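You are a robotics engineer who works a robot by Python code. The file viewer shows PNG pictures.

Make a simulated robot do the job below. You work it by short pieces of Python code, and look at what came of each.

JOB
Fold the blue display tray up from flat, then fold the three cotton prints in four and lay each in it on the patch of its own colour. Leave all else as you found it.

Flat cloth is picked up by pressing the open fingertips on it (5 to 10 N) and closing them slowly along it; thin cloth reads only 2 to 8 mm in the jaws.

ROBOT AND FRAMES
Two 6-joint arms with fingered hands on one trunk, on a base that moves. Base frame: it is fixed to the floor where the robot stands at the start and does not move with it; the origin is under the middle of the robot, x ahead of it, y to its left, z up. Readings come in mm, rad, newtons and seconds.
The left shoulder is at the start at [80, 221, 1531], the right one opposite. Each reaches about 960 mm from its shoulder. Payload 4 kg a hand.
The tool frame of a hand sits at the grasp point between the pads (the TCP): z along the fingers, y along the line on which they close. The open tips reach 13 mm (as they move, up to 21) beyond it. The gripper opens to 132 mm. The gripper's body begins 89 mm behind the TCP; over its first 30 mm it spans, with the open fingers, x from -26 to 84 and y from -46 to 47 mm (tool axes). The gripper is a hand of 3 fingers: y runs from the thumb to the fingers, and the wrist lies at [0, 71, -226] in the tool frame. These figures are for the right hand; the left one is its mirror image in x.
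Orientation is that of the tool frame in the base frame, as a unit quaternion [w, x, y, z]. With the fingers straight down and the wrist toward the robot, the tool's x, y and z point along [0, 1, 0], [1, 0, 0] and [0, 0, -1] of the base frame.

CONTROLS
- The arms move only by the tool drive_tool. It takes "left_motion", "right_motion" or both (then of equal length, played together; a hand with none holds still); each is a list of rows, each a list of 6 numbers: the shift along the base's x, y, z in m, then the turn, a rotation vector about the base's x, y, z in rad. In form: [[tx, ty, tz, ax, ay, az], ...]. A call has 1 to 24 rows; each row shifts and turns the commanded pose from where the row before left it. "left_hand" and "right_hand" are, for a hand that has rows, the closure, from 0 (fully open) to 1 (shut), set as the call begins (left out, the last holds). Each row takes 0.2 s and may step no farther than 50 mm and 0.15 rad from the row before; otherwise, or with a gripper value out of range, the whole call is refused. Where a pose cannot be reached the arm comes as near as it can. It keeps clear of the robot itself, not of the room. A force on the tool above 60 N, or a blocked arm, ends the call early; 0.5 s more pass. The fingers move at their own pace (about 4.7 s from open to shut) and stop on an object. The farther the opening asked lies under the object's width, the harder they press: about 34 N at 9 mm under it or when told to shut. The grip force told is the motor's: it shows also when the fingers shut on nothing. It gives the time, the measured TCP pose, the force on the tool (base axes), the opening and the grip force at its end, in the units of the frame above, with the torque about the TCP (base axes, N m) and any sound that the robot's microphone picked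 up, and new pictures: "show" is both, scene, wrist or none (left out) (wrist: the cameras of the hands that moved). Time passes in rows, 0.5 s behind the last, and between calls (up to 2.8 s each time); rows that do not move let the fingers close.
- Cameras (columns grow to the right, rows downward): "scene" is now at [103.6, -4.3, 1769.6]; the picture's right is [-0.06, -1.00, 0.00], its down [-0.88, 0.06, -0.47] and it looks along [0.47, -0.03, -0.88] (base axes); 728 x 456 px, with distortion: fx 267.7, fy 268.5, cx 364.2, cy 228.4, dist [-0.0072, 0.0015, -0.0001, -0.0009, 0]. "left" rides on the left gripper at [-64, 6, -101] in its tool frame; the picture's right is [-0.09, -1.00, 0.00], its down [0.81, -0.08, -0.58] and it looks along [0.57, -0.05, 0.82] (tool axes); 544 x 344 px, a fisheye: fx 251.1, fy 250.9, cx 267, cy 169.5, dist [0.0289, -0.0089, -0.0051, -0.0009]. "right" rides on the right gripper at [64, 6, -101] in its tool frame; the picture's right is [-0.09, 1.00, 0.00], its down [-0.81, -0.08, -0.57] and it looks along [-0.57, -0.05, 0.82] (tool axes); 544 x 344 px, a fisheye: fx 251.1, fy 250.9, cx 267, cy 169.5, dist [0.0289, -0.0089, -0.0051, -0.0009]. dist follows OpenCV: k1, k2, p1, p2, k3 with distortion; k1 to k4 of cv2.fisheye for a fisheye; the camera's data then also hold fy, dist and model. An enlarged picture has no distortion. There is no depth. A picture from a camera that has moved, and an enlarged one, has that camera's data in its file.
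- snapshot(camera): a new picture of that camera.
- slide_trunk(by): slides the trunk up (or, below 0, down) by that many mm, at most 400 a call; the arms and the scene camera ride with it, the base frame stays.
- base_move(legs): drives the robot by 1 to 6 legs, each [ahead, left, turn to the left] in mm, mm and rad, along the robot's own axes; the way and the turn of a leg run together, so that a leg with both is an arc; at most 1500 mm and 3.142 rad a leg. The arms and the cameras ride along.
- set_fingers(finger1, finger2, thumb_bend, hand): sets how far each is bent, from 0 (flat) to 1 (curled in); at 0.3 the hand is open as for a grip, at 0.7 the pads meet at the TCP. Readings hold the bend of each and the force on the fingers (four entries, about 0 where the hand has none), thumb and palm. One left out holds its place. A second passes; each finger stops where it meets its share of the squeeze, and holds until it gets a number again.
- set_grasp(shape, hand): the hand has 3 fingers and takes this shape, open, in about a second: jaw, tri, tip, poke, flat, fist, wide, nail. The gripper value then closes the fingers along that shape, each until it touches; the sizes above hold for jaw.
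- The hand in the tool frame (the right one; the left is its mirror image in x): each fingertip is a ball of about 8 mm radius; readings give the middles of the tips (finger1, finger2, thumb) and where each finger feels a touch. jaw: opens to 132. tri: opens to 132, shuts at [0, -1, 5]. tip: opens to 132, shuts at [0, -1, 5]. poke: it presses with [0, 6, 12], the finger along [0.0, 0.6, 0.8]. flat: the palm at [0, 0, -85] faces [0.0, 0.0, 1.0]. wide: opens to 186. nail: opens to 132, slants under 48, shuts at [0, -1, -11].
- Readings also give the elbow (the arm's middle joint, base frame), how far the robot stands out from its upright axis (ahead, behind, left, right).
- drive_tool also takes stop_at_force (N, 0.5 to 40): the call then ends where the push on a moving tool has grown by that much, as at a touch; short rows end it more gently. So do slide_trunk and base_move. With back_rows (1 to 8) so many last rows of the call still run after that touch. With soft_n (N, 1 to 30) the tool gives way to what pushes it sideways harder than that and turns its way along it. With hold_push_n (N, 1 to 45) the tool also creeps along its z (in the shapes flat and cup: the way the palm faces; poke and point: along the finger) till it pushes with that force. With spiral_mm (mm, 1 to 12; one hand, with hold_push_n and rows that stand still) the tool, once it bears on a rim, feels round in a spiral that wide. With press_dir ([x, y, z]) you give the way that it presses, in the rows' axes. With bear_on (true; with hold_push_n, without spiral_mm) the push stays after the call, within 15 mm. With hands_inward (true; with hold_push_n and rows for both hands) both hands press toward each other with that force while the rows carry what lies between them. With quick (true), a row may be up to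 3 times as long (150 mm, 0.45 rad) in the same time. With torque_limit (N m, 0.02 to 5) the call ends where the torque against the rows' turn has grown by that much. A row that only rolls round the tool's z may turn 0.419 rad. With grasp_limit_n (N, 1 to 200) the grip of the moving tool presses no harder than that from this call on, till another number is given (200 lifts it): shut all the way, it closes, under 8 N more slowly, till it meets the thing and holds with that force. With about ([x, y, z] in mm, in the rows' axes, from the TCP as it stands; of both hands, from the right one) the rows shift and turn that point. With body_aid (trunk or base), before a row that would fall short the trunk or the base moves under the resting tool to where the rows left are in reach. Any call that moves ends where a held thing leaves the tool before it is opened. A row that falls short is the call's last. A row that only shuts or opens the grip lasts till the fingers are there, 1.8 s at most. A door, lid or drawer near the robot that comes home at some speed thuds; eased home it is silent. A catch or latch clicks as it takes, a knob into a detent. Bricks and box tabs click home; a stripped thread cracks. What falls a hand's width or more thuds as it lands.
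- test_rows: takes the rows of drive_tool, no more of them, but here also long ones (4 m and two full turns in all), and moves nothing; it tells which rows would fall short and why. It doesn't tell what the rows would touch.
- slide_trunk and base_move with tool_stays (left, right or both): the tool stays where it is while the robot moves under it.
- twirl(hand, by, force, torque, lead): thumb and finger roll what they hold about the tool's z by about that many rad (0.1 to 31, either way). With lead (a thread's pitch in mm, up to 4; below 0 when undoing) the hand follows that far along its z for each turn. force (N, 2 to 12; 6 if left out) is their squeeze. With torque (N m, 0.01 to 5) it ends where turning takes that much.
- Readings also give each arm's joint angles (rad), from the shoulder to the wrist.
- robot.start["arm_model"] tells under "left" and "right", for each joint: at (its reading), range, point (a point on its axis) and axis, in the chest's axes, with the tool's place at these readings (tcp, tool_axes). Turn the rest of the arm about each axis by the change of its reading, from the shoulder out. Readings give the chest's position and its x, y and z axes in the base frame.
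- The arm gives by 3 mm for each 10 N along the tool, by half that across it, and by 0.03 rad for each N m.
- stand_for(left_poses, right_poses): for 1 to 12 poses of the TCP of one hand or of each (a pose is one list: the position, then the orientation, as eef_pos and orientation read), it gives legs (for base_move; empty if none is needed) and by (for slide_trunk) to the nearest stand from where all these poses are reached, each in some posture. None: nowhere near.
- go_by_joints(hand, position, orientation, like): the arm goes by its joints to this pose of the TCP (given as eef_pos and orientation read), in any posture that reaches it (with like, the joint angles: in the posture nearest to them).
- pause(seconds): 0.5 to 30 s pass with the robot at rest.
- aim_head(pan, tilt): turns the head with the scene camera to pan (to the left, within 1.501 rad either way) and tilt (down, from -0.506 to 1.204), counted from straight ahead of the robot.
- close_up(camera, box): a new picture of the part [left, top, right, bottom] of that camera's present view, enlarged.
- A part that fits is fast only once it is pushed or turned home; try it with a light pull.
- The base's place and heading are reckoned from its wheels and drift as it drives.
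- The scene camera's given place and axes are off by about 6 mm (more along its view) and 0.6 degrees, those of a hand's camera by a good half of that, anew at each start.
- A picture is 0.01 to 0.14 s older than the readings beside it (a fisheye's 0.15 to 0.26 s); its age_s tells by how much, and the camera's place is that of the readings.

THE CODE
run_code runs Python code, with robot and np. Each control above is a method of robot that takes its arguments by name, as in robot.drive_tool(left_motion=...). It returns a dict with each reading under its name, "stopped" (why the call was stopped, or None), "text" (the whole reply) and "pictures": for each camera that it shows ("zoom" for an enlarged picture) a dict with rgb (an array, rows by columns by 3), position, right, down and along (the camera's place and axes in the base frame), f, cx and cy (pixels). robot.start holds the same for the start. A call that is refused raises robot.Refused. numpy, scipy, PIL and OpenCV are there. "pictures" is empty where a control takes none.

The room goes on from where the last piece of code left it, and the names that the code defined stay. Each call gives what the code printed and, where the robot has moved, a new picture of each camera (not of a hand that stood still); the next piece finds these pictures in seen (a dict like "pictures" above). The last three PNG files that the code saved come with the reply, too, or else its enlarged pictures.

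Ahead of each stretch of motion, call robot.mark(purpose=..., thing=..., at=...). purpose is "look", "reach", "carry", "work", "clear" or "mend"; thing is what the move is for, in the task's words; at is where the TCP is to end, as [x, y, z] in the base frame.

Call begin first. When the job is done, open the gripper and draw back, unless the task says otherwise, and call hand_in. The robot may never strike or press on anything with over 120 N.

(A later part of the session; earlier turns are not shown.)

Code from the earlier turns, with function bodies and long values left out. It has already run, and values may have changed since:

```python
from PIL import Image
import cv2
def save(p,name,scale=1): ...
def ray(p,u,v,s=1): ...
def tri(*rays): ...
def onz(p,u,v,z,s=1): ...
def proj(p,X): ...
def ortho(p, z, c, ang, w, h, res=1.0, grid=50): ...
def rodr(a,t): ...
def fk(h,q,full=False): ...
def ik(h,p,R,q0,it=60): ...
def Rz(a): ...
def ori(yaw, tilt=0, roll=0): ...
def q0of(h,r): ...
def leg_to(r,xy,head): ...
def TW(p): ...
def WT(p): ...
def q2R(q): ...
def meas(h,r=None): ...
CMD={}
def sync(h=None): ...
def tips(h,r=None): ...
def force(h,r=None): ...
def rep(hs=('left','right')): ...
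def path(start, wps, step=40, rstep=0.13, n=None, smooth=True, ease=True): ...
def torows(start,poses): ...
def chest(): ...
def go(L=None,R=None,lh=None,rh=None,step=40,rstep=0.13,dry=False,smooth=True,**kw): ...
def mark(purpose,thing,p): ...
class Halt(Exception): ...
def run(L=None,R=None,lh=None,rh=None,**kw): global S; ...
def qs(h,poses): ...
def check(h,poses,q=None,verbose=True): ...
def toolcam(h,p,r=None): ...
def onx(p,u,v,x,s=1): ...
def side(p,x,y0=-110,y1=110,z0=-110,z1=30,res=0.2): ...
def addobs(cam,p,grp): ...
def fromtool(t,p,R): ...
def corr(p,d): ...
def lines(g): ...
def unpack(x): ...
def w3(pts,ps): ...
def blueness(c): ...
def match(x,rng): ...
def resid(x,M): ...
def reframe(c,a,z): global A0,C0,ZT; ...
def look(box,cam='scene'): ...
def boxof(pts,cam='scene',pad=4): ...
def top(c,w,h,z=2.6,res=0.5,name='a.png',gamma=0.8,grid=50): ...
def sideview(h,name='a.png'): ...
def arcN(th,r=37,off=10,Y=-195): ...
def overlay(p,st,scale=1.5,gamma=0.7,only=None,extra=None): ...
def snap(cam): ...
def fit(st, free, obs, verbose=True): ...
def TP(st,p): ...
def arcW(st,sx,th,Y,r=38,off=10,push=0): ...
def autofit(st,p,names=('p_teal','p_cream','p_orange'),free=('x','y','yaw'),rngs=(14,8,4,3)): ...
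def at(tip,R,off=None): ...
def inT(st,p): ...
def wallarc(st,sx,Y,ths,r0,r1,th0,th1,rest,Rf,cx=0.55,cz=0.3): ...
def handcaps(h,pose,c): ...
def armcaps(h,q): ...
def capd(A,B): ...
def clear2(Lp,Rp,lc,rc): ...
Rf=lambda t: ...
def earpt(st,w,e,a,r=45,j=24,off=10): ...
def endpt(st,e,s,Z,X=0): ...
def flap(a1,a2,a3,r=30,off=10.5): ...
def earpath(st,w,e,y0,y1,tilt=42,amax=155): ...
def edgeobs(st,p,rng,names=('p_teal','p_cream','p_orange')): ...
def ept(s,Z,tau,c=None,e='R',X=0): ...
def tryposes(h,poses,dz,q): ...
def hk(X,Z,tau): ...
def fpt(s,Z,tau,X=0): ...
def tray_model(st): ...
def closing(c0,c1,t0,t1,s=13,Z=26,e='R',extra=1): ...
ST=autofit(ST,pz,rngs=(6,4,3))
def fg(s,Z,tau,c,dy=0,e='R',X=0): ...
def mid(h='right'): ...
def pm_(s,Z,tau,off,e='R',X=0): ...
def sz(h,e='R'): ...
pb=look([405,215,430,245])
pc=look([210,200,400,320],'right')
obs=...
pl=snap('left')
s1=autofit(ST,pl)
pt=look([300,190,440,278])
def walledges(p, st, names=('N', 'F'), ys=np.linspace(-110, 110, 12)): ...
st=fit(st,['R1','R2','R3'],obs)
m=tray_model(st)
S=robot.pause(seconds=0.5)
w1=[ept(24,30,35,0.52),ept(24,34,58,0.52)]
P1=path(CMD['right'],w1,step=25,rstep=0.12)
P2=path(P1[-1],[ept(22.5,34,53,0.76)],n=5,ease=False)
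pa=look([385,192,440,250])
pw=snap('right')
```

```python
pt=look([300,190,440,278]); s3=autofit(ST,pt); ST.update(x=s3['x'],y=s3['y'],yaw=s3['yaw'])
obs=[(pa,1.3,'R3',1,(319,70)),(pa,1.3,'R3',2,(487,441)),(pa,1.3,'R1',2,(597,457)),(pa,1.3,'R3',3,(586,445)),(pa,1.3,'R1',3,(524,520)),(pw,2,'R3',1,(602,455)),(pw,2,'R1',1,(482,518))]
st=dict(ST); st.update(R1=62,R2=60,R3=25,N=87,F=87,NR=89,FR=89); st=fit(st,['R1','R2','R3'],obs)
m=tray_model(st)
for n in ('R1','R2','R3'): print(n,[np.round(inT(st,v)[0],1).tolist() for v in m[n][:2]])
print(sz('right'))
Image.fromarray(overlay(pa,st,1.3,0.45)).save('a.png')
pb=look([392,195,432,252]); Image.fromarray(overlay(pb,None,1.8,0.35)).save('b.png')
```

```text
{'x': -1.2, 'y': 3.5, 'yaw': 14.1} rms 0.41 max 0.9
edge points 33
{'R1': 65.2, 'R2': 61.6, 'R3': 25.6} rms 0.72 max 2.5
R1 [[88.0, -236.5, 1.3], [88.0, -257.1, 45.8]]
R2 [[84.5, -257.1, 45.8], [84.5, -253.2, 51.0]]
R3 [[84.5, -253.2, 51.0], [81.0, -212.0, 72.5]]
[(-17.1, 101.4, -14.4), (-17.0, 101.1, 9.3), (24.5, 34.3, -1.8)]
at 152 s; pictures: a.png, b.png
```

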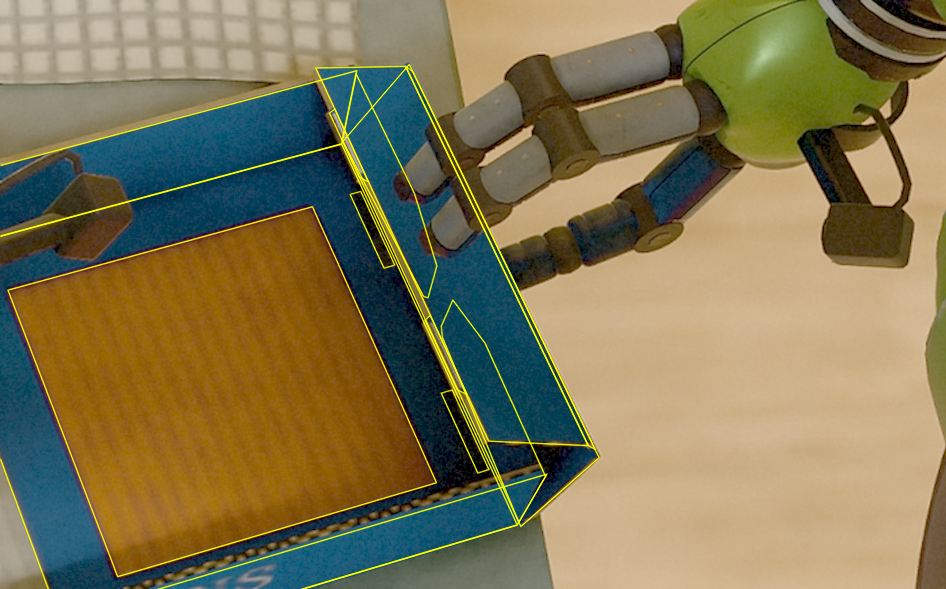

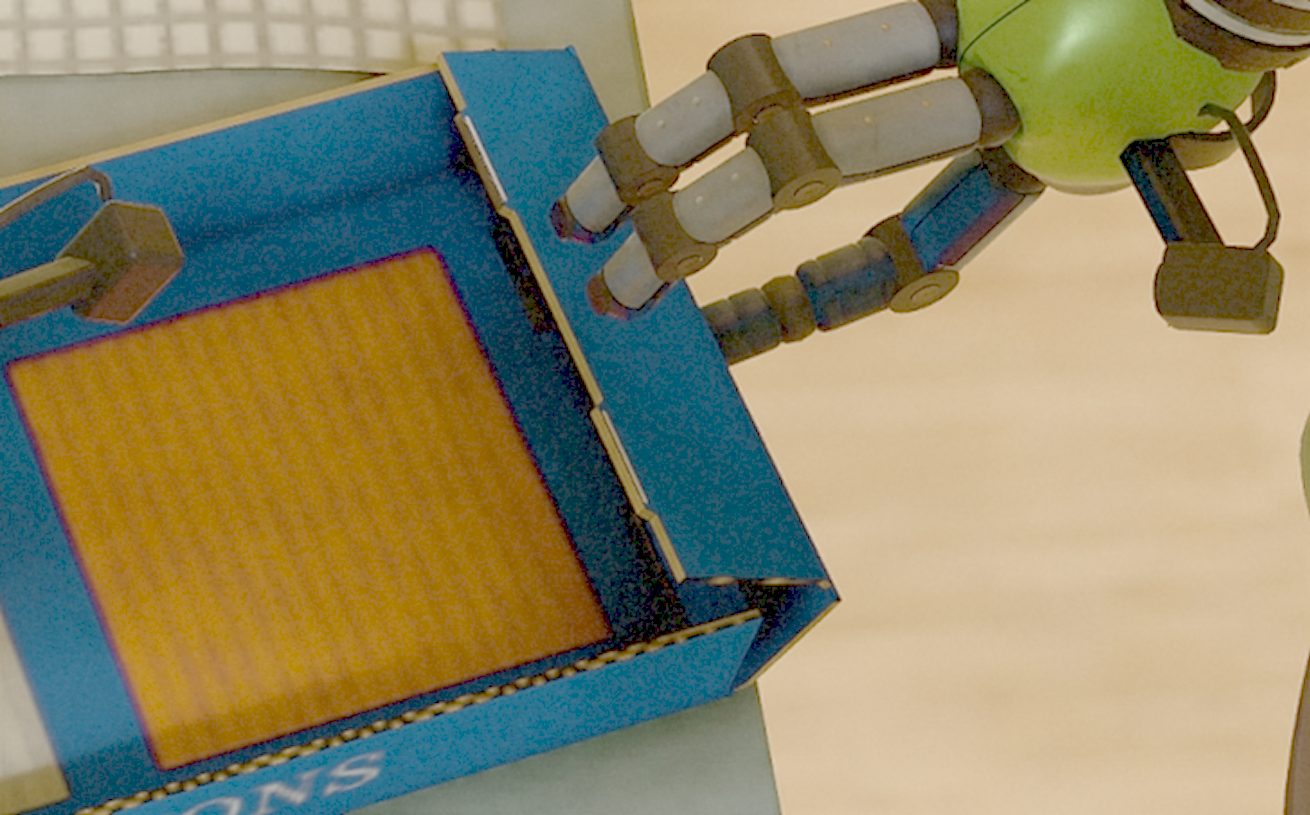

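```python
ex=np.ravel(TP(ST,(1,0,0))-TP(ST,(0,0,0)))
Lt=(CMD['left'][0]-2.0*ex+np.array([0,0,1.0]),CMD['left'][1])
P2=path(CMD['right'],[ept(23.5,34,52,0.76)],n=5,ease=False)
P3=path(P2[-1],[ept(15.5,33,40,0.76),ept(10,30,30,0.76),ept(9.5,26,20,0.76)],step=8,rstep=0.08)
PL=path(CMD['left'],[Lt],n=4,ease=False)
print(len(P3),clear2([Lt],P2+P3,0.0,0.76))
mark('work','right inner wall of the tray',P3[-1][0])
try: run(L=PL,R=P2+P3,rh=0.76)
except Halt as e: print(e)
pt=look([300,190,440,278]); s3=autofit(ST,pt); pl=snap('left'); s1=autofit(ST,pl)
rep(); print(sz('right'),S['right_bend'],S['right_fingertips'],S.get('right_touch'),S.get('left_touch'))
pa=look([385,192,440,250]); Image.fromarray(overlay(pa,None,1.3,0.45)).save('a.png')
pw=snap('right'); Image.fromarray(overlay(pw,None,2,0.5)).save('b.png')
```

```text
8 (87.6, 'cam/f0')
{'x': -2.4, 'y': 4.3, 'yaw': 14.3} rms 0.34 max 1.4
edge points 28
{'x': -2.6, 'y': 4.6, 'yaw': 14.4} rms 0.6 max 1.3
edge points 35
t 155.2 stopped: None
  left p [  2.1 -13.5  30.1] cmd-p [-0.6 -0.9  1.4] drot [-0.0, -0.003, -0.0] F [0.1 0.1 4.6] open 185.8 grip 0.0 ff [0.2, 2.6, 0.0, 0.1, 4.9, 0.1] q [-0.39  0.53  0.88  0.41 -1.95  0.7 ]
  right p [  54.  -212.5   40.4] cmd-p [-0.8 -0.6 -2.1] drot [0.004, 0.006, 0.0] F [-0.3 -1.2  2.7] open 30.5 grip 1.3 ff [0.6, 1.2, 0.1, 0.0, 1.0, 0.1] q [-0.01  0.34  1.21 -0.33 -1.46 -1.8 ]
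[(-34.1, 42.7, -10.7), (-32.4, 42.6, 12.8), (9.6, 28.3, 1.5)] [0.62, 0.63, 0.6] [[11.6, 21.1, 5.1], [-11.9, 19.4, 4.7], [-0.5, -24.9, 3.9]] [[11.7, 15.6, 9.2], [-12.2, 15.2, 8.5], [0.0, -17.3, 5.6]] [[-12.1, 92.1, -17.2], [10.9, 92.5, -17.1], [-0.4, -89.7, -20.2]]
at 155 s; pictures: scene, right, a.png, b.png
```

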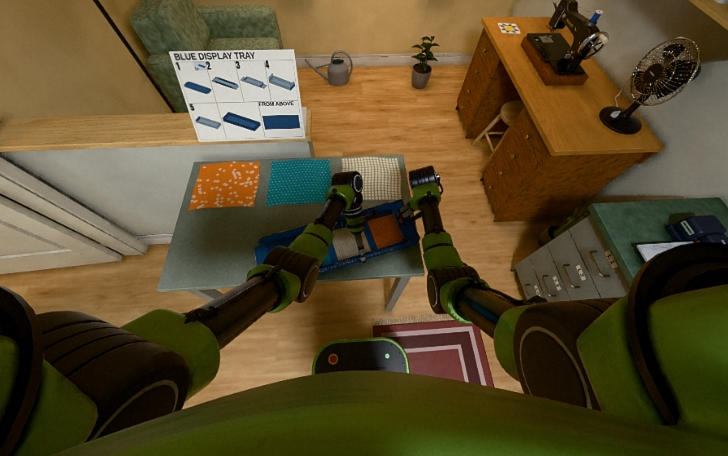

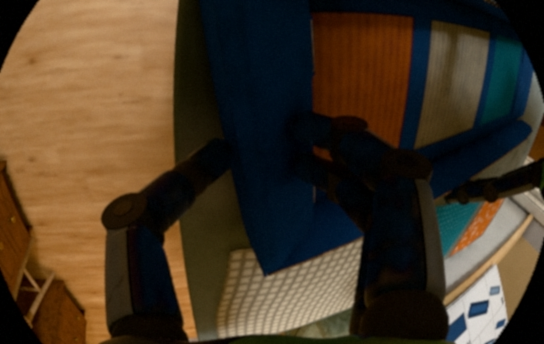

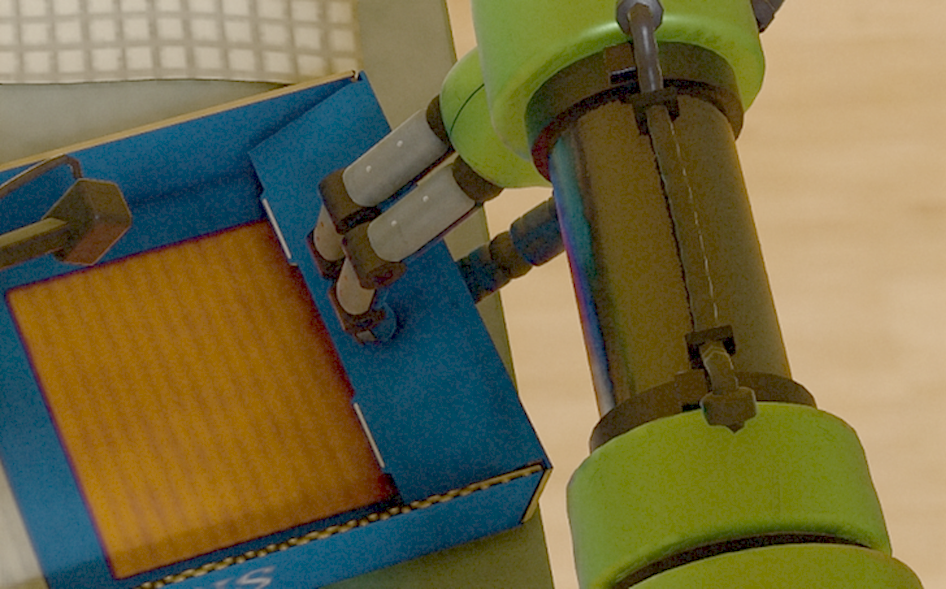

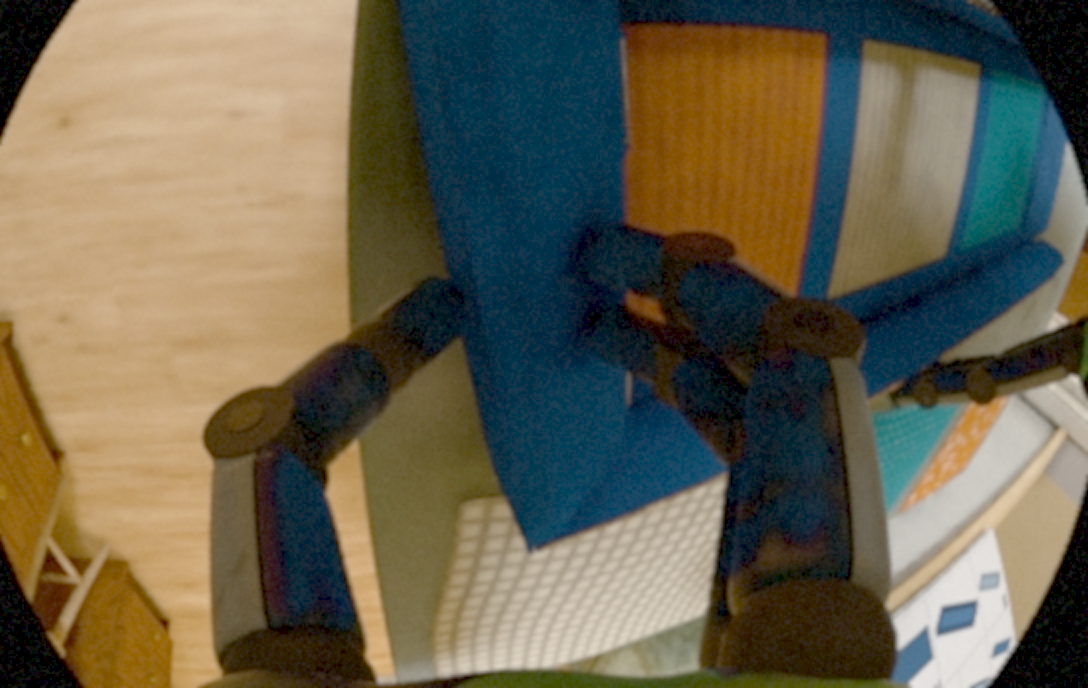

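```python
ST.update(x=-2.5,y=4.4,yaw=14.3)
off=mid('right'); print(off)
P=path(CMD['right'],[pm_(-8.0,26,14,off)],n=5,ease=False)
mark('work','right inner wall of the tray',P[-1][0])
try: run(R=P,rh=0.83)
except Halt as e: print(e)
pl=snap('left'); s1=autofit(ST,pl)
rep(); print(sz('right'),S['right_bend'],S['right_fingertips'],S.get('right_touch'),S.get('left_touch'))
pa=look([385,192,440,250]); Image.fromarray(overlay(pa,None,1.3,0.45)).save('a.png')
pw=snap('right'); Image.fromarray(overlay(pw,None,2,0.5)).save('b.png')
```

```text
[-0.   -2.32  4.4 ]
{'x': -1.9, 'y': 4.2, 'yaw': 14.2} rms 0.63 max 1.6
edge points 37
t 157.0 stopped: None
  left p [  3.  -13.5  30.4] cmd-p [-1.6 -0.9  1.1] drot [0.0, -0.0, -0.0] F [1.6 0.7 4.4] open 184.6 grip 0.0 ff [0.2, 4.9, 0.1, 0.0, 3.0, 0.0] q [-0.39  0.53  0.88  0.41 -1.95  0.7 ]
  right p [  54.4 -216.    32.1] cmd-p [-1.   1.1 -1.3] drot [0.005, 0.003, 0.004] F [ 1.  -2.6  3.9] open 24.5 grip 11.8 ff [1.7, 2.8, 0.0, 0.1, 7.5, 0.0] q [-0.06  0.33  1.21 -0.43 -1.44 -1.74]
[(-23.5, 33.2, -10.8), (-23.4, 31.4, 12.7), (9.6, 25.6, 0.8)] [0.66, 0.66, 0.62] [[11.6, 15.4, 2.6], [-11.9, 14.9, 4.4], [-0.1, -18.6, 2.2]] [[11.9, 8.8, 5.8], [-10.9, 9.2, 6.3], [0.2, -13.0, 3.4]] [None, [10.5, 90.1, -17.2], [0.7, -89.6, -20.5]]
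at 157 s; pictures: scene, right, left, a.png, b.png
```

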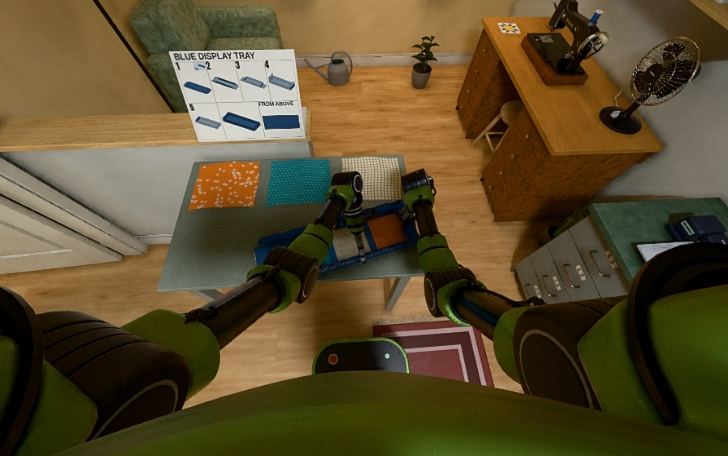

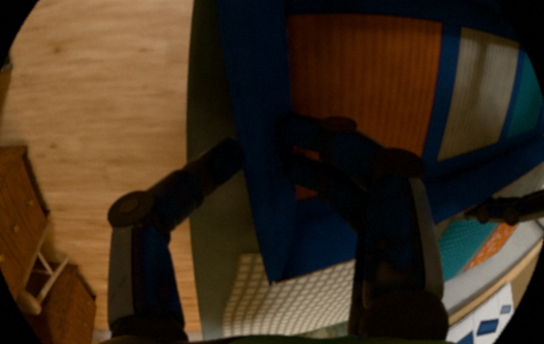

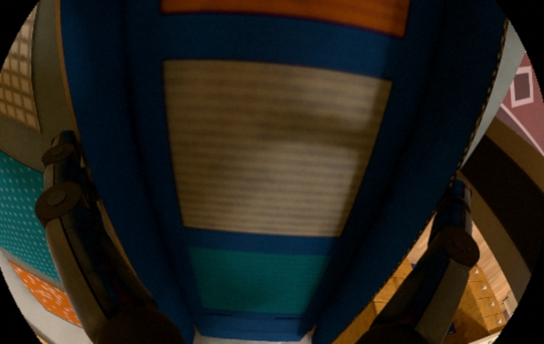

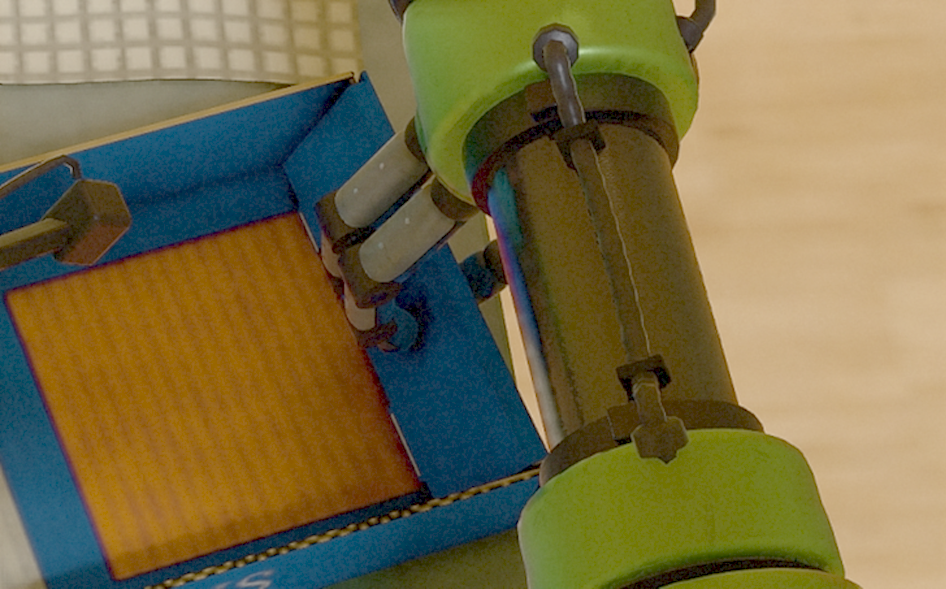

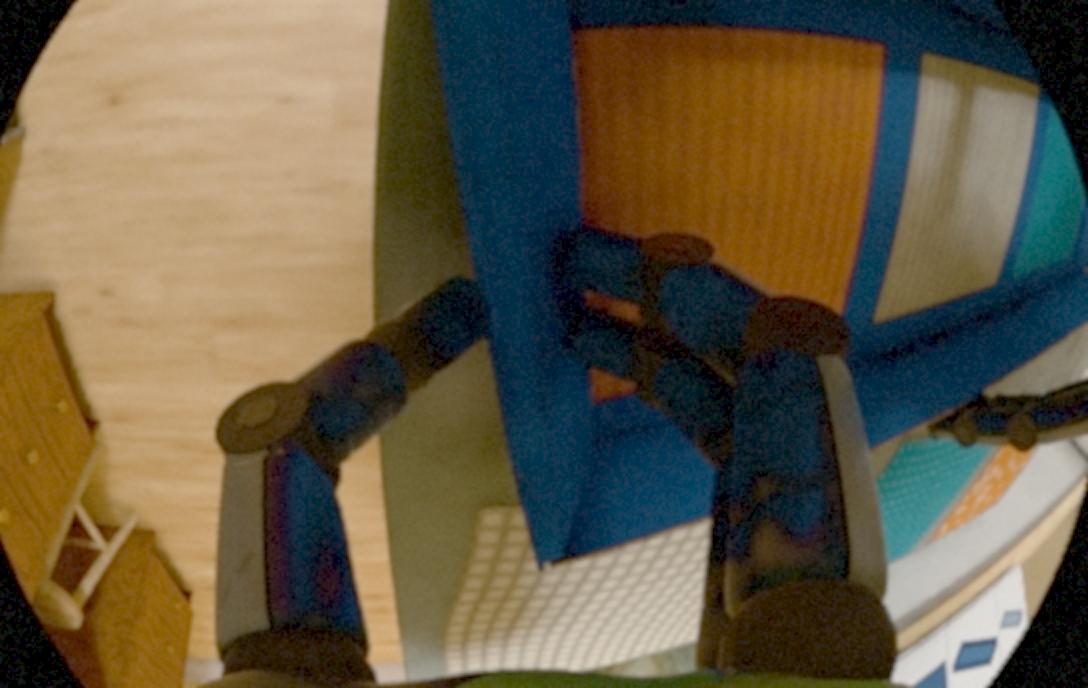

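```python
off=mid('right'); print(off)
P=path(CMD['right'],[pm_(-2.0,23,10,np.array([0,-1,4.0]))],n=4,ease=False)
mark('work','right inner wall of the tray',P[-1][0])
try: run(R=P+[P[-1]]*2,rh=1.0,grasp_limit_n=25)
except Halt as e: print(e)
pl=snap('left'); s1=autofit(ST,pl)
rep(); print(sz('right'),S['right_bend'],S['right_fingertips'],S.get('right_touch'),S.get('left_touch'))
pa=look([385,192,440,250]); Image.fromarray(overlay(pa,None,1.3,0.45)).save('a.png')
pw=snap('right'); Image.fromarray(overlay(pw,None,2,0.5)).save('b.png')
```

```text
[-0.   -1.73  2.85]
{'x': -4.8, 'y': 3.6, 'yaw': 14.4} rms 0.55 max 1.0
edge points 38
t 159.2 stopped: None
  >> left_mean force: [0.47, -0.78, 1.49]
  >> right_mean force: [-3.97, 3.56, 8.2]
  left p [  0.8 -13.5  30.1] cmd-p [ 0.7 -0.9  1.4] drot [-0.0, -0.003, -0.0] F [-1.6 -1.2  2.9] open 184.3 grip 0.0 ff [1.6, 0.8, 0.0, 0.0, 4.1, 0.1] q [-0.39  0.53  0.87  0.41 -1.95  0.7 ]
  right p [  55.  -219.2   30.7] cmd-p [ 0.1 -2.4 -3.6] drot [-0.002, 0.0, 0.002] F [-1.3  4.7  7.7] open 20.4 grip 24.7 ff [11.4, 11.9, 0.0, 0.0, 17.6, 0.0] q [-0.08  0.33  1.2  -0.5  -1.43 -1.71]
[(-18.9, 29.2, -11.3), (-18.8, 29.7, 12.3), (9.8, 26.8, 0.6)] [0.67, 0.67, 0.64] [[11.8, 13.8, 4.0], [-11.8, 13.8, 3.5], [-0.1, -14.9, 1.3]] [[11.6, 9.0, 4.7], [-12.3, 9.0, 5.2], [0.6, -9.4, 2.6]] [[-11.4, 92.0, -17.0], [11.0, 91.7, -17.7], [0.5, -87.8, -20.0]]
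at 159 s; pictures: scene, right, a.png, b.png
```

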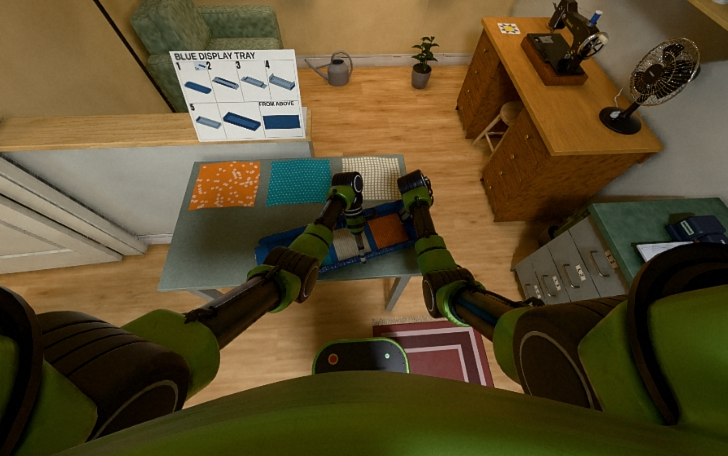

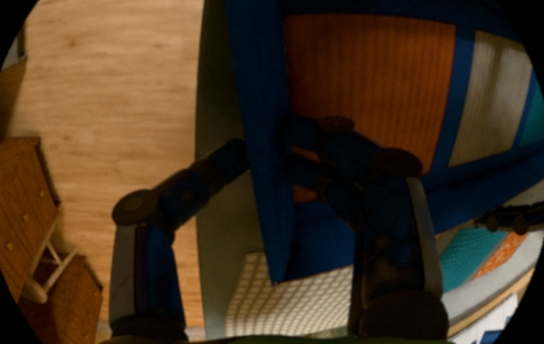

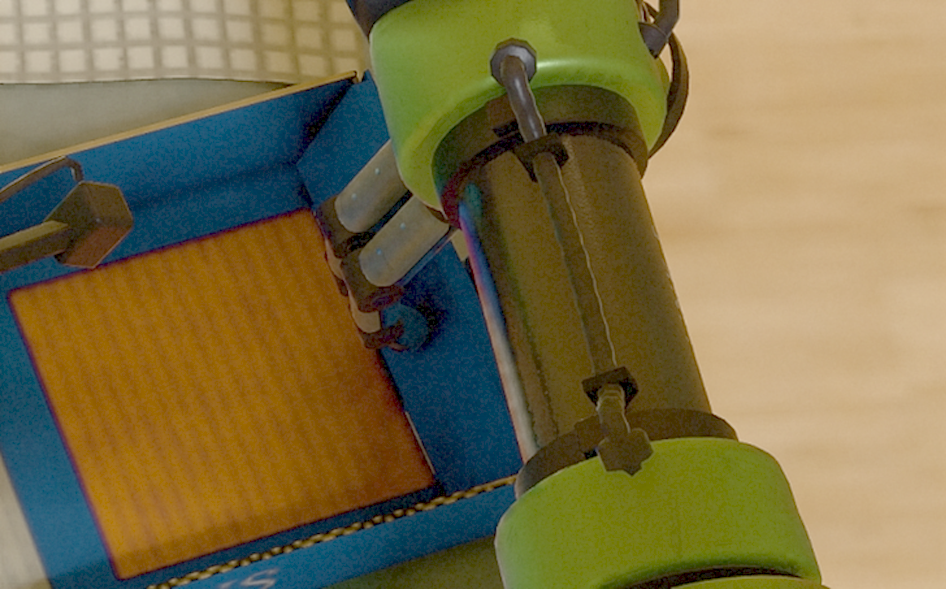

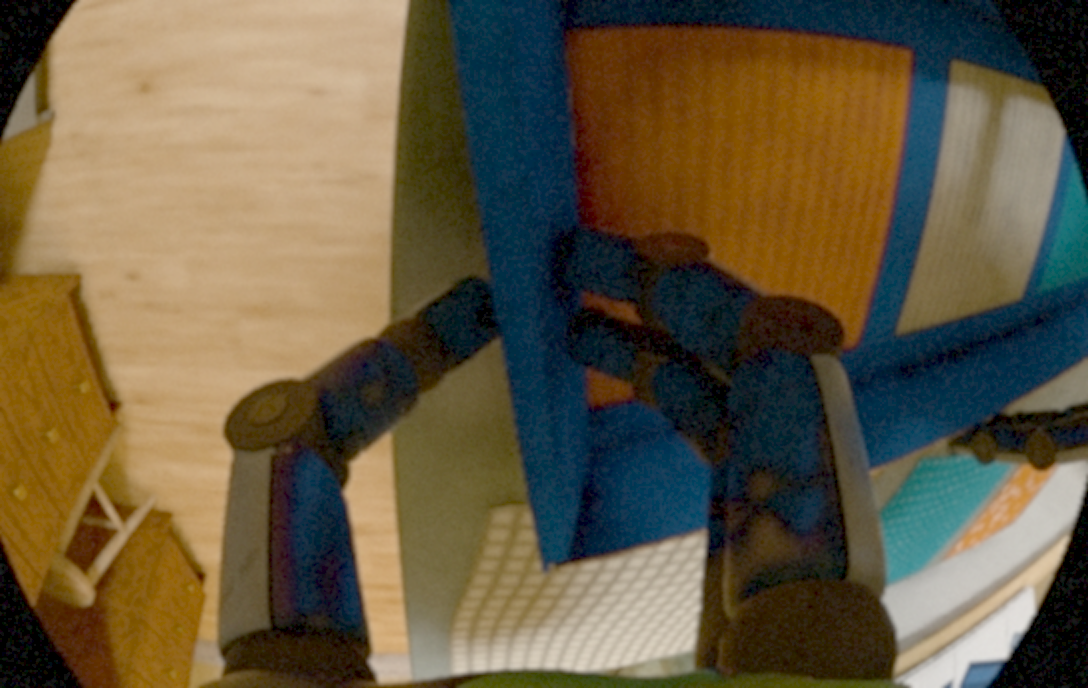

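```python
th=np.array(S['right_fingertips'][2]); tp=tips('right')[2]
tgt=at(tp+np.array([0,0,0.0]),ori(90+ST['yaw'],15),th)
P=path(CMD['right'],[tgt],n=4,ease=False)
mark('work','right inner wall of the tray',P[-1][0])
try: run(R=P+[P[-1]]*2,rh=1.0,grasp_limit_n=200)
except Halt as e: print(e)
pl=snap('left'); s1=autofit(ST,pl)
rep(); print(sz('right'),S['right_bend'],S['right_fingertips'],S.get('right_touch'),S.get('left_touch'))
pa=look([385,192,440,250]); Image.fromarray(overlay(pa,None,1.3,0.45)).save('a.png')
pw=snap('right'); Image.fromarray(overlay(pw,None,2,0.5)).save('b.png')
```

```text
{'x': -3.2, 'y': 3.8, 'yaw': 14.4} rms 0.63 max 1.2
edge points 38
t 161.9 stopped: None
  >> left_mean force: [-0.67, 0.35, 3.38]
  >> right_mean force: [0.4, -0.39, -0.82]
  left p [  1.6 -13.5  30. ] cmd-p [-0.2 -0.9  1.5] drot [-0.002, -0.004, -0.0] F [-0.1  0.5  3.8] open 184.3 grip 0.0 ff [0.1, 1.4, 0.0, 0.0, 3.2, 0.1] q [-0.39  0.52  0.88  0.41 -1.95  0.7 ]
  right p [  55.1 -219.1   32.2] cmd-p [-0.1 -0.4 -0.3] drot [0.007, -0.002, 0.001] F [ 0.4 -0.8 -0.9] open 20.2 grip 33.8 ff [12.8, 12.8, 0.0, 0.0, 28.9, 0.0] q [-0.04  0.34  1.2  -0.41 -1.44 -1.76]
[(-19.1, 31.2, -11.0), (-18.5, 31.3, 13.1), (9.4, 27.2, 0.7)] [0.68, 0.68, 0.64] [[11.6, 13.7, 4.7], [-12.5, 13.2, 4.3], [-0.1, -14.9, 1.3]] [[10.7, 7.9, 4.2], [-11.6, 8.6, 4.0], [0.1, -10.0, 3.0]] [None, [10.8, 90.3, -18.1], [0.1, -86.7, -20.5]]
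at 162 s; pictures: scene, right, a.png, b.png
```

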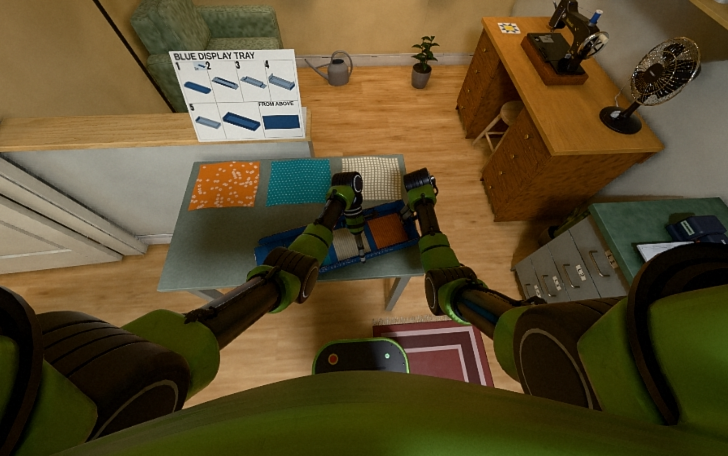

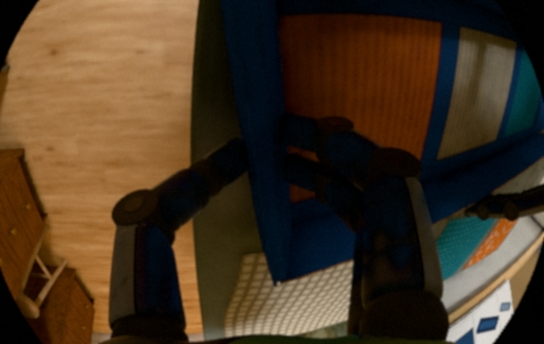

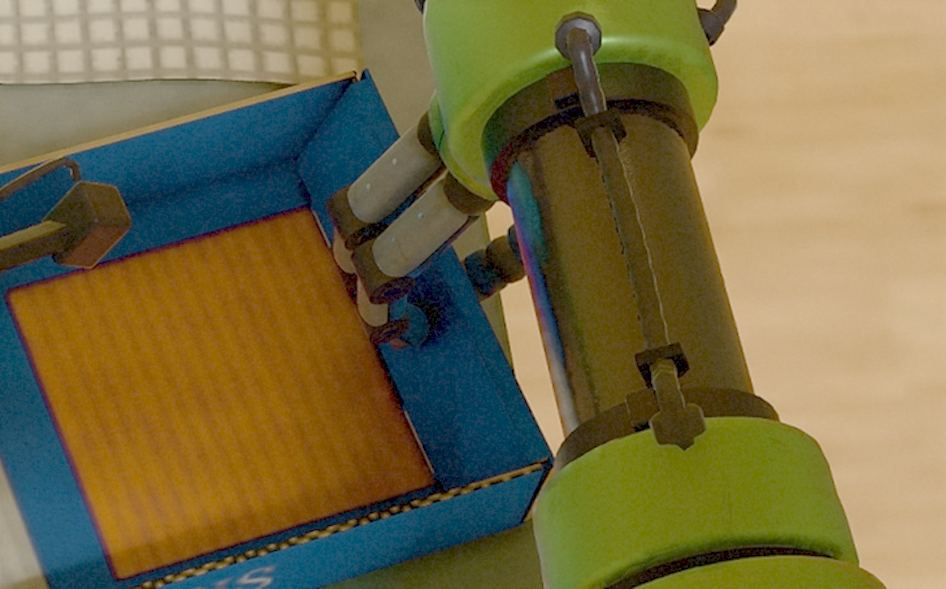

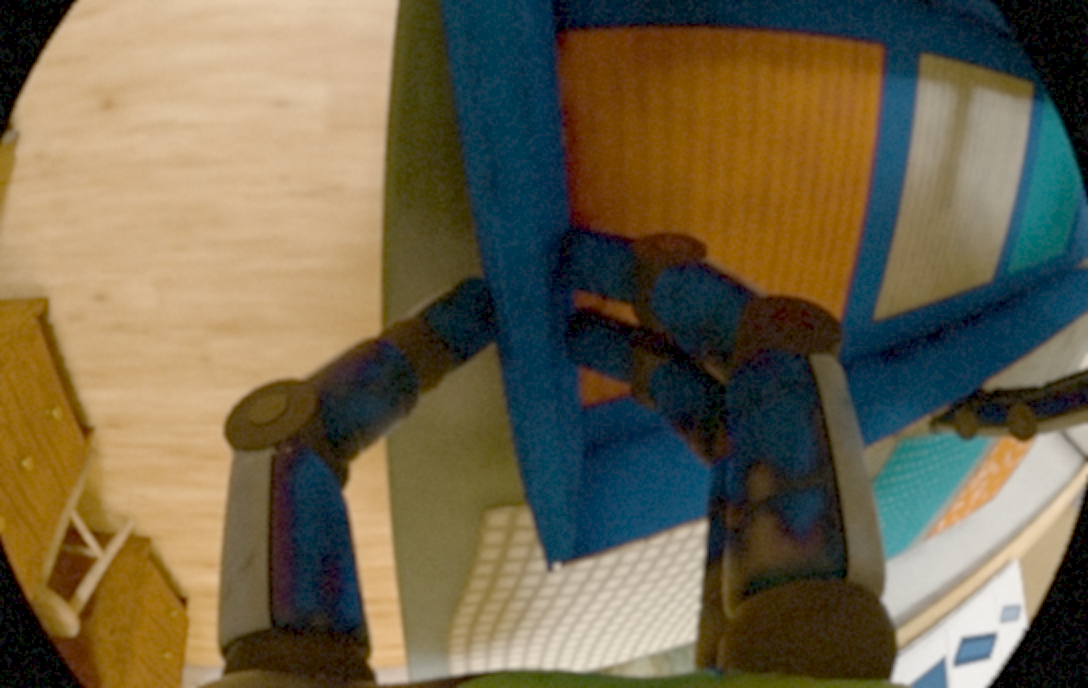

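```python
ST.update(x=-3.2,y=4.0,yaw=14.35)
pa=look([402,222,428,246]); Image.fromarray(overlay(pa,None,1.7,0.42)).save('a.png')
pb=look([394,196,416,218]); Image.fromarray(overlay(pb,None,1.7,0.42)).save('b.png')
pc=look([245,190,345,300],'right'); Image.fromarray(overlay(pc,None,1.7,0.42)).save('c.png')
```

```text
at 162 s; pictures: a.png, b.png, c.png
```

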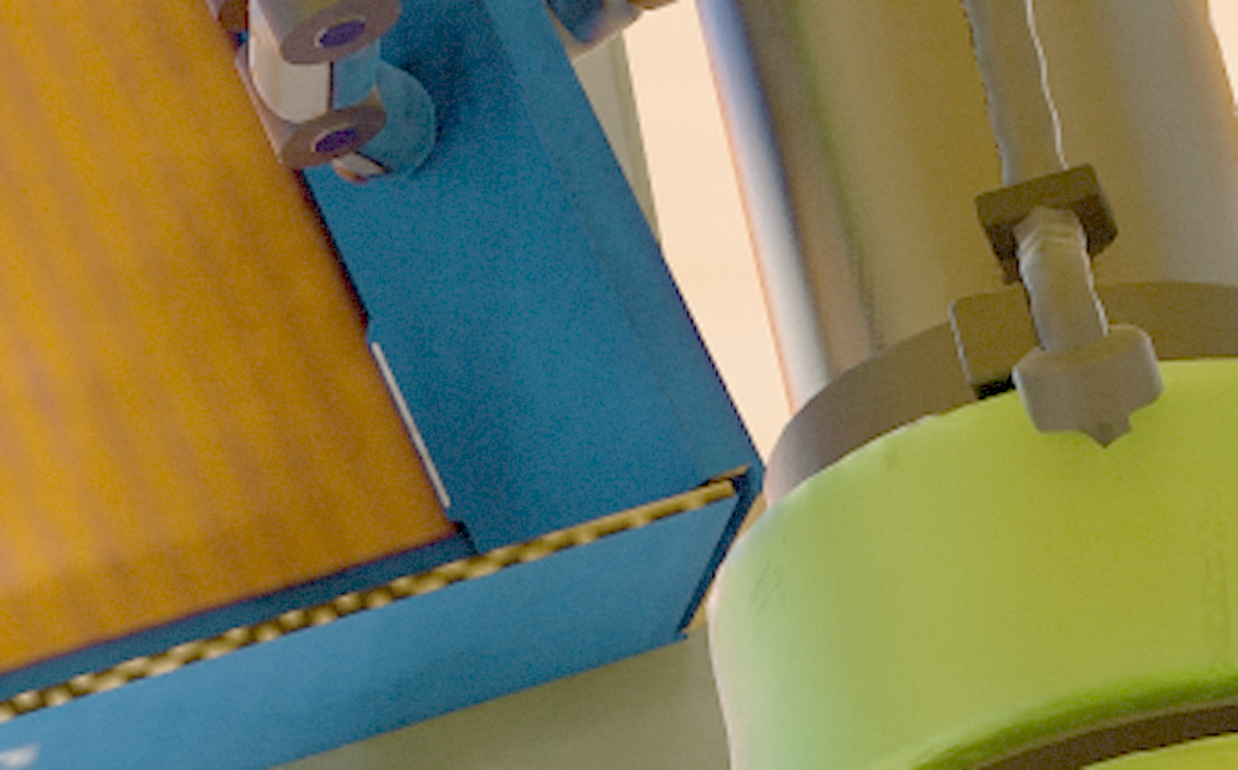

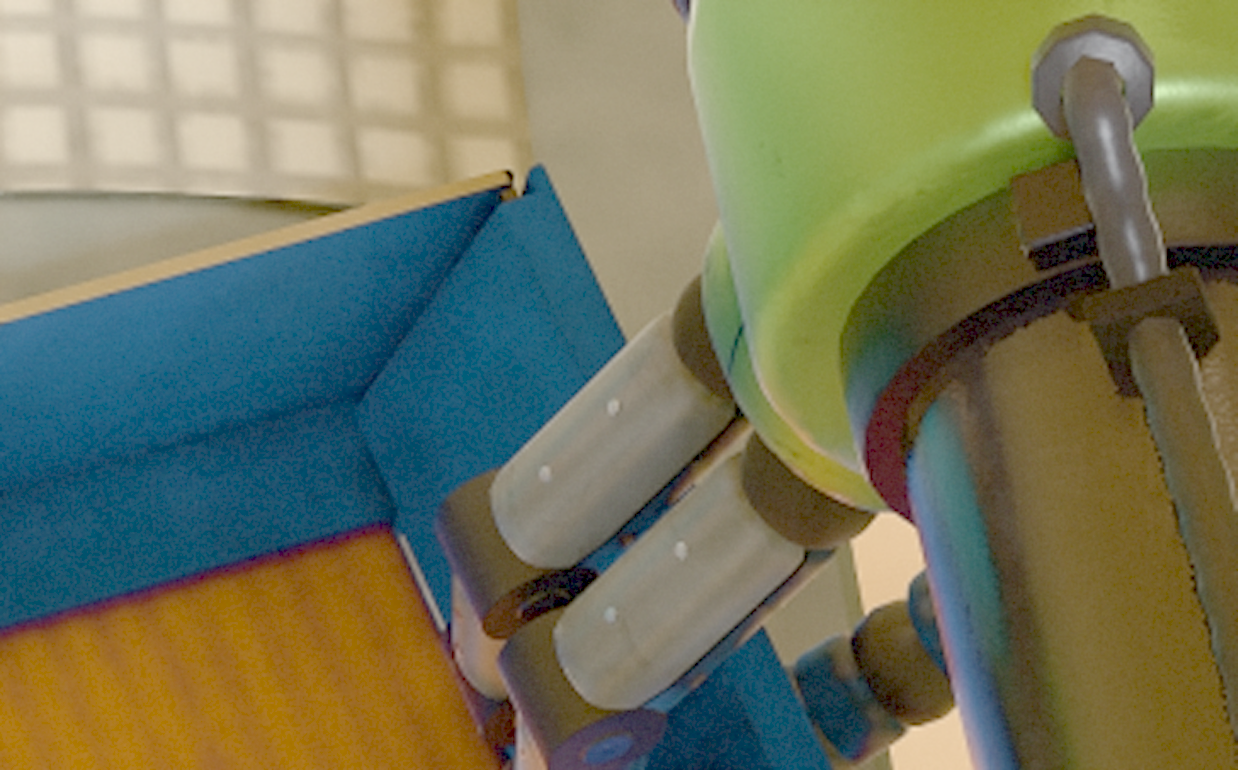

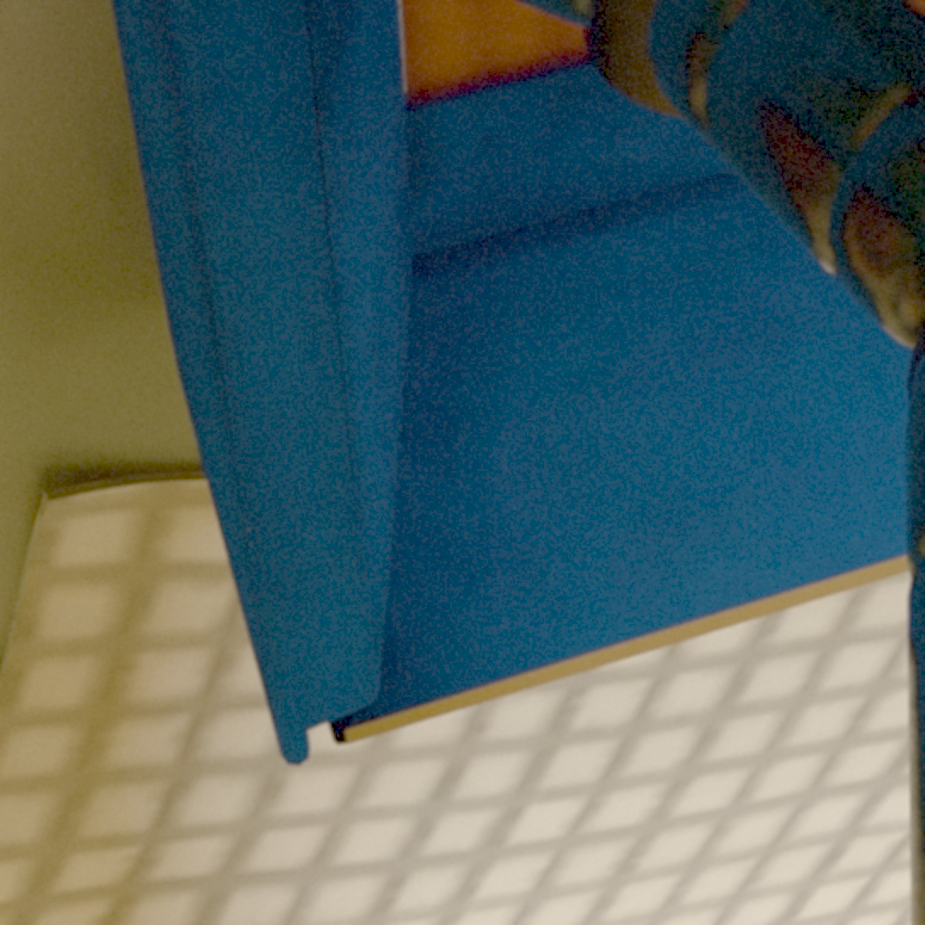

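```python
sync('right')
off=np.array([0,-1.0,4.2])
A=pm_(-8.8,16,4,off)
print(clear2([CMD['left']],[A],0.0,0.82), A[0])
P=path(CMD['right'],[A],n=6,ease=False)
mark('work','right inner wall of the tray',P[-1][0])
try: run(R=[CMD['right']]+P,rh=0.815)
except Halt as e: print(e)
rep(); print(sz('right'),S['right_bend'],S['right_fingertips'],S.get('right_touch'),S.get('left_touch'))
pa=look([385,192,440,250]); Image.fromarray(overlay(pa,None,1.3,0.45)).save('a.png')
pw=snap('right'); Image.fromarray(overlay(pw,None,2,0.5)).save('b.png')
```

```text
(38.3, 'wrist/wrist') [  52.81 -214.94   20.26]
t 164.4 stopped: None
  left p [  2.4 -13.5  29.6] cmd-p [-0.9 -1.   1.9] drot [0.0, -0.0, -0.0] F [1.6 0.5 1.9] open 185.0 grip 0.0 ff [1.6, 0.5, 0.0, 0.1, 0.9, 0.0] q [-0.39  0.53  0.88  0.41 -1.94  0.7 ]
  right p [  54.4 -215.6   25.6] cmd-p [-1.6  0.7 -5.3] drot [-0.001, 0.009, 0.001] F [-0.4 -4.   8.2] open 25.7 grip 0.0 ff [2.4, 2.5, 0.1, 0.1, 7.2, 0.1] q [-0.14  0.31  1.2  -0.61 -1.43 -1.64]
[(-23.2, 23.3, -10.5), (-23.4, 22.6, 13.5), (10.1, 22.4, 1.8)] [0.67, 0.67, 0.62] [[11.9, 14.6, 3.2], [-12.1, 14.7, 4.1], [-0.4, -18.7, 1.9]] [[12.1, 8.5, 5.3], [-12.9, 8.7, 6.0], [0.0, -12.5, 1.8]] [[-11.6, 90.0, -18.1], [10.5, 91.0, -18.1], [-0.1, -87.8, -21.1]]
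at 164 s; pictures: scene, right, a.png, b.png
```

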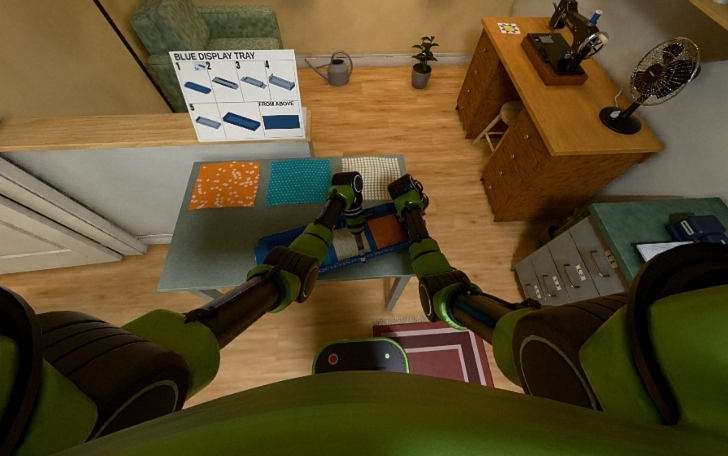

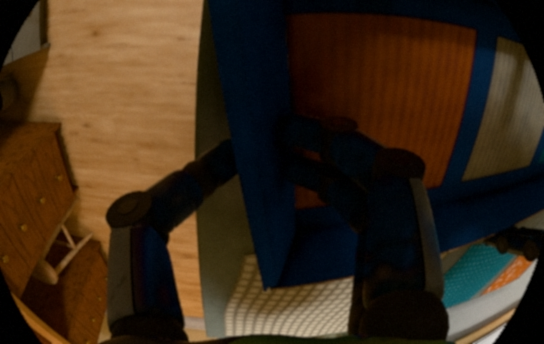

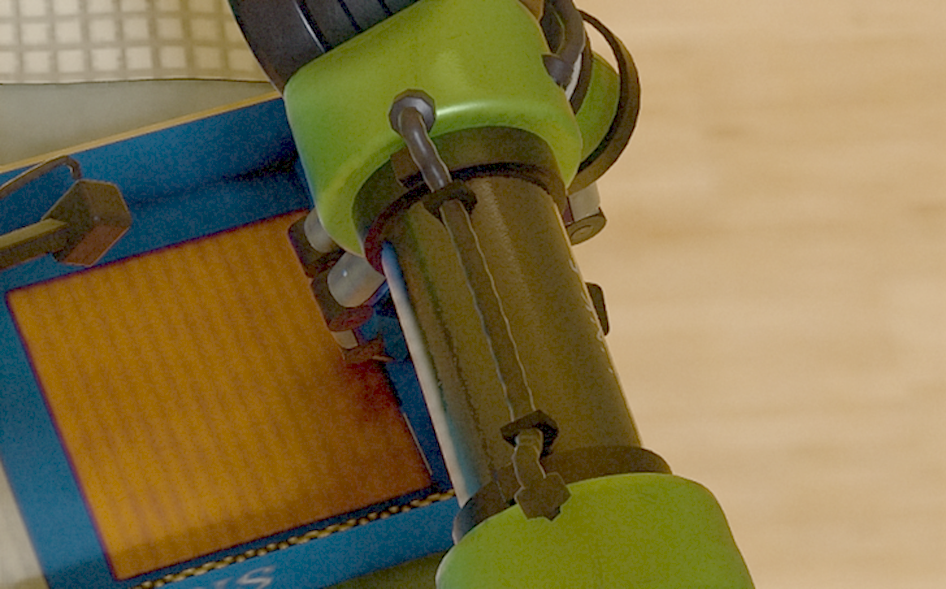

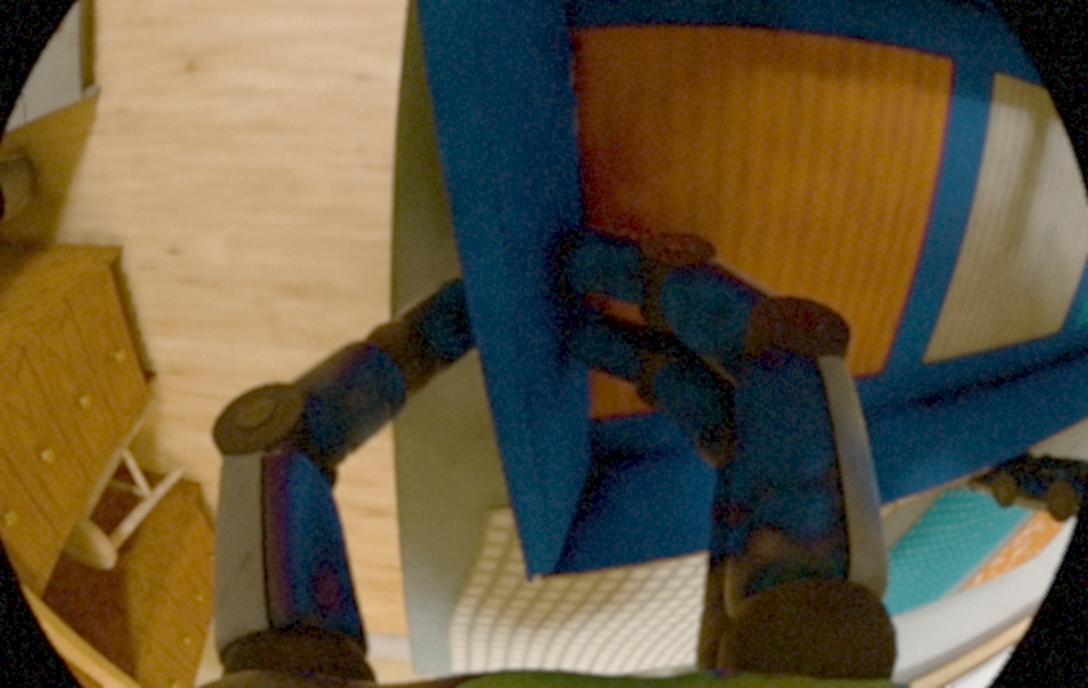

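```python
off=np.array([0,-1.0,3.2])
B=pm_(-2.5,22,17,off)
P=path(CMD['right'],[B],n=6,ease=False)
mark('work','right inner wall of the tray',P[-1][0])
try: run(R=P+[P[-1]],rh=1.0)
except Halt as e: print(e)
pl=snap('left'); s1=autofit(ST,pl)
rep(); print(sz('right'),S['right_bend'],S['right_fingertips'],S.get('right_touch'),S.get('left_touch'))
pa=look([385,192,440,250]); Image.fromarray(overlay(pa,None,1.3,0.45)).save('a.png')
pw=snap('right'); Image.fromarray(overlay(pw,None,2,0.5)).save('b.png')
```

```text
{'x': -3.3, 'y': 3.9, 'yaw': 14.1} rms 0.63 max 1.4
edge points 36
t 166.4 stopped: None
  left p [  1.5 -13.4  30.1] cmd-p [ 0.  -1.   1.4] drot [0.001, -0.007, 0.0] F [-0.8  0.6  4. ] open 184.6 grip 0.1 ff [0.9, 0.2, 0.0, 0.0, 3.3, 0.0] q [-0.39  0.53  0.88  0.41 -1.95  0.7 ]
  right p [  54.7 -222.1   25.1] cmd-p [-0.1  0.3  0.3] drot [-0.004, 0.005, 0.005] F [ 0.7 -1.  -3.1] open 17.0 grip 33.8 ff [12.2, 12.6, 0.0, 0.1, 26.6, 0.0] q [-0.02  0.34  1.17 -0.37 -1.41 -1.78]
[(-11.3, 24.6, -12.3), (-11.9, 25.2, 11.9), (9.0, 22.2, -0.0)] [0.7, 0.7, 0.65] [[12.4, 8.6, 3.1], [-11.8, 9.4, 2.9], [0.0, -11.5, -0.5]] [[11.8, 4.0, 1.0], [-12.3, 3.7, 0.8], [0.3, -5.2, 0.8]] [[-12.0, 91.5, -19.8], None, [-0.2, -87.0, -20.2]]
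at 166 s; pictures: scene, right, a.png, b.png
```

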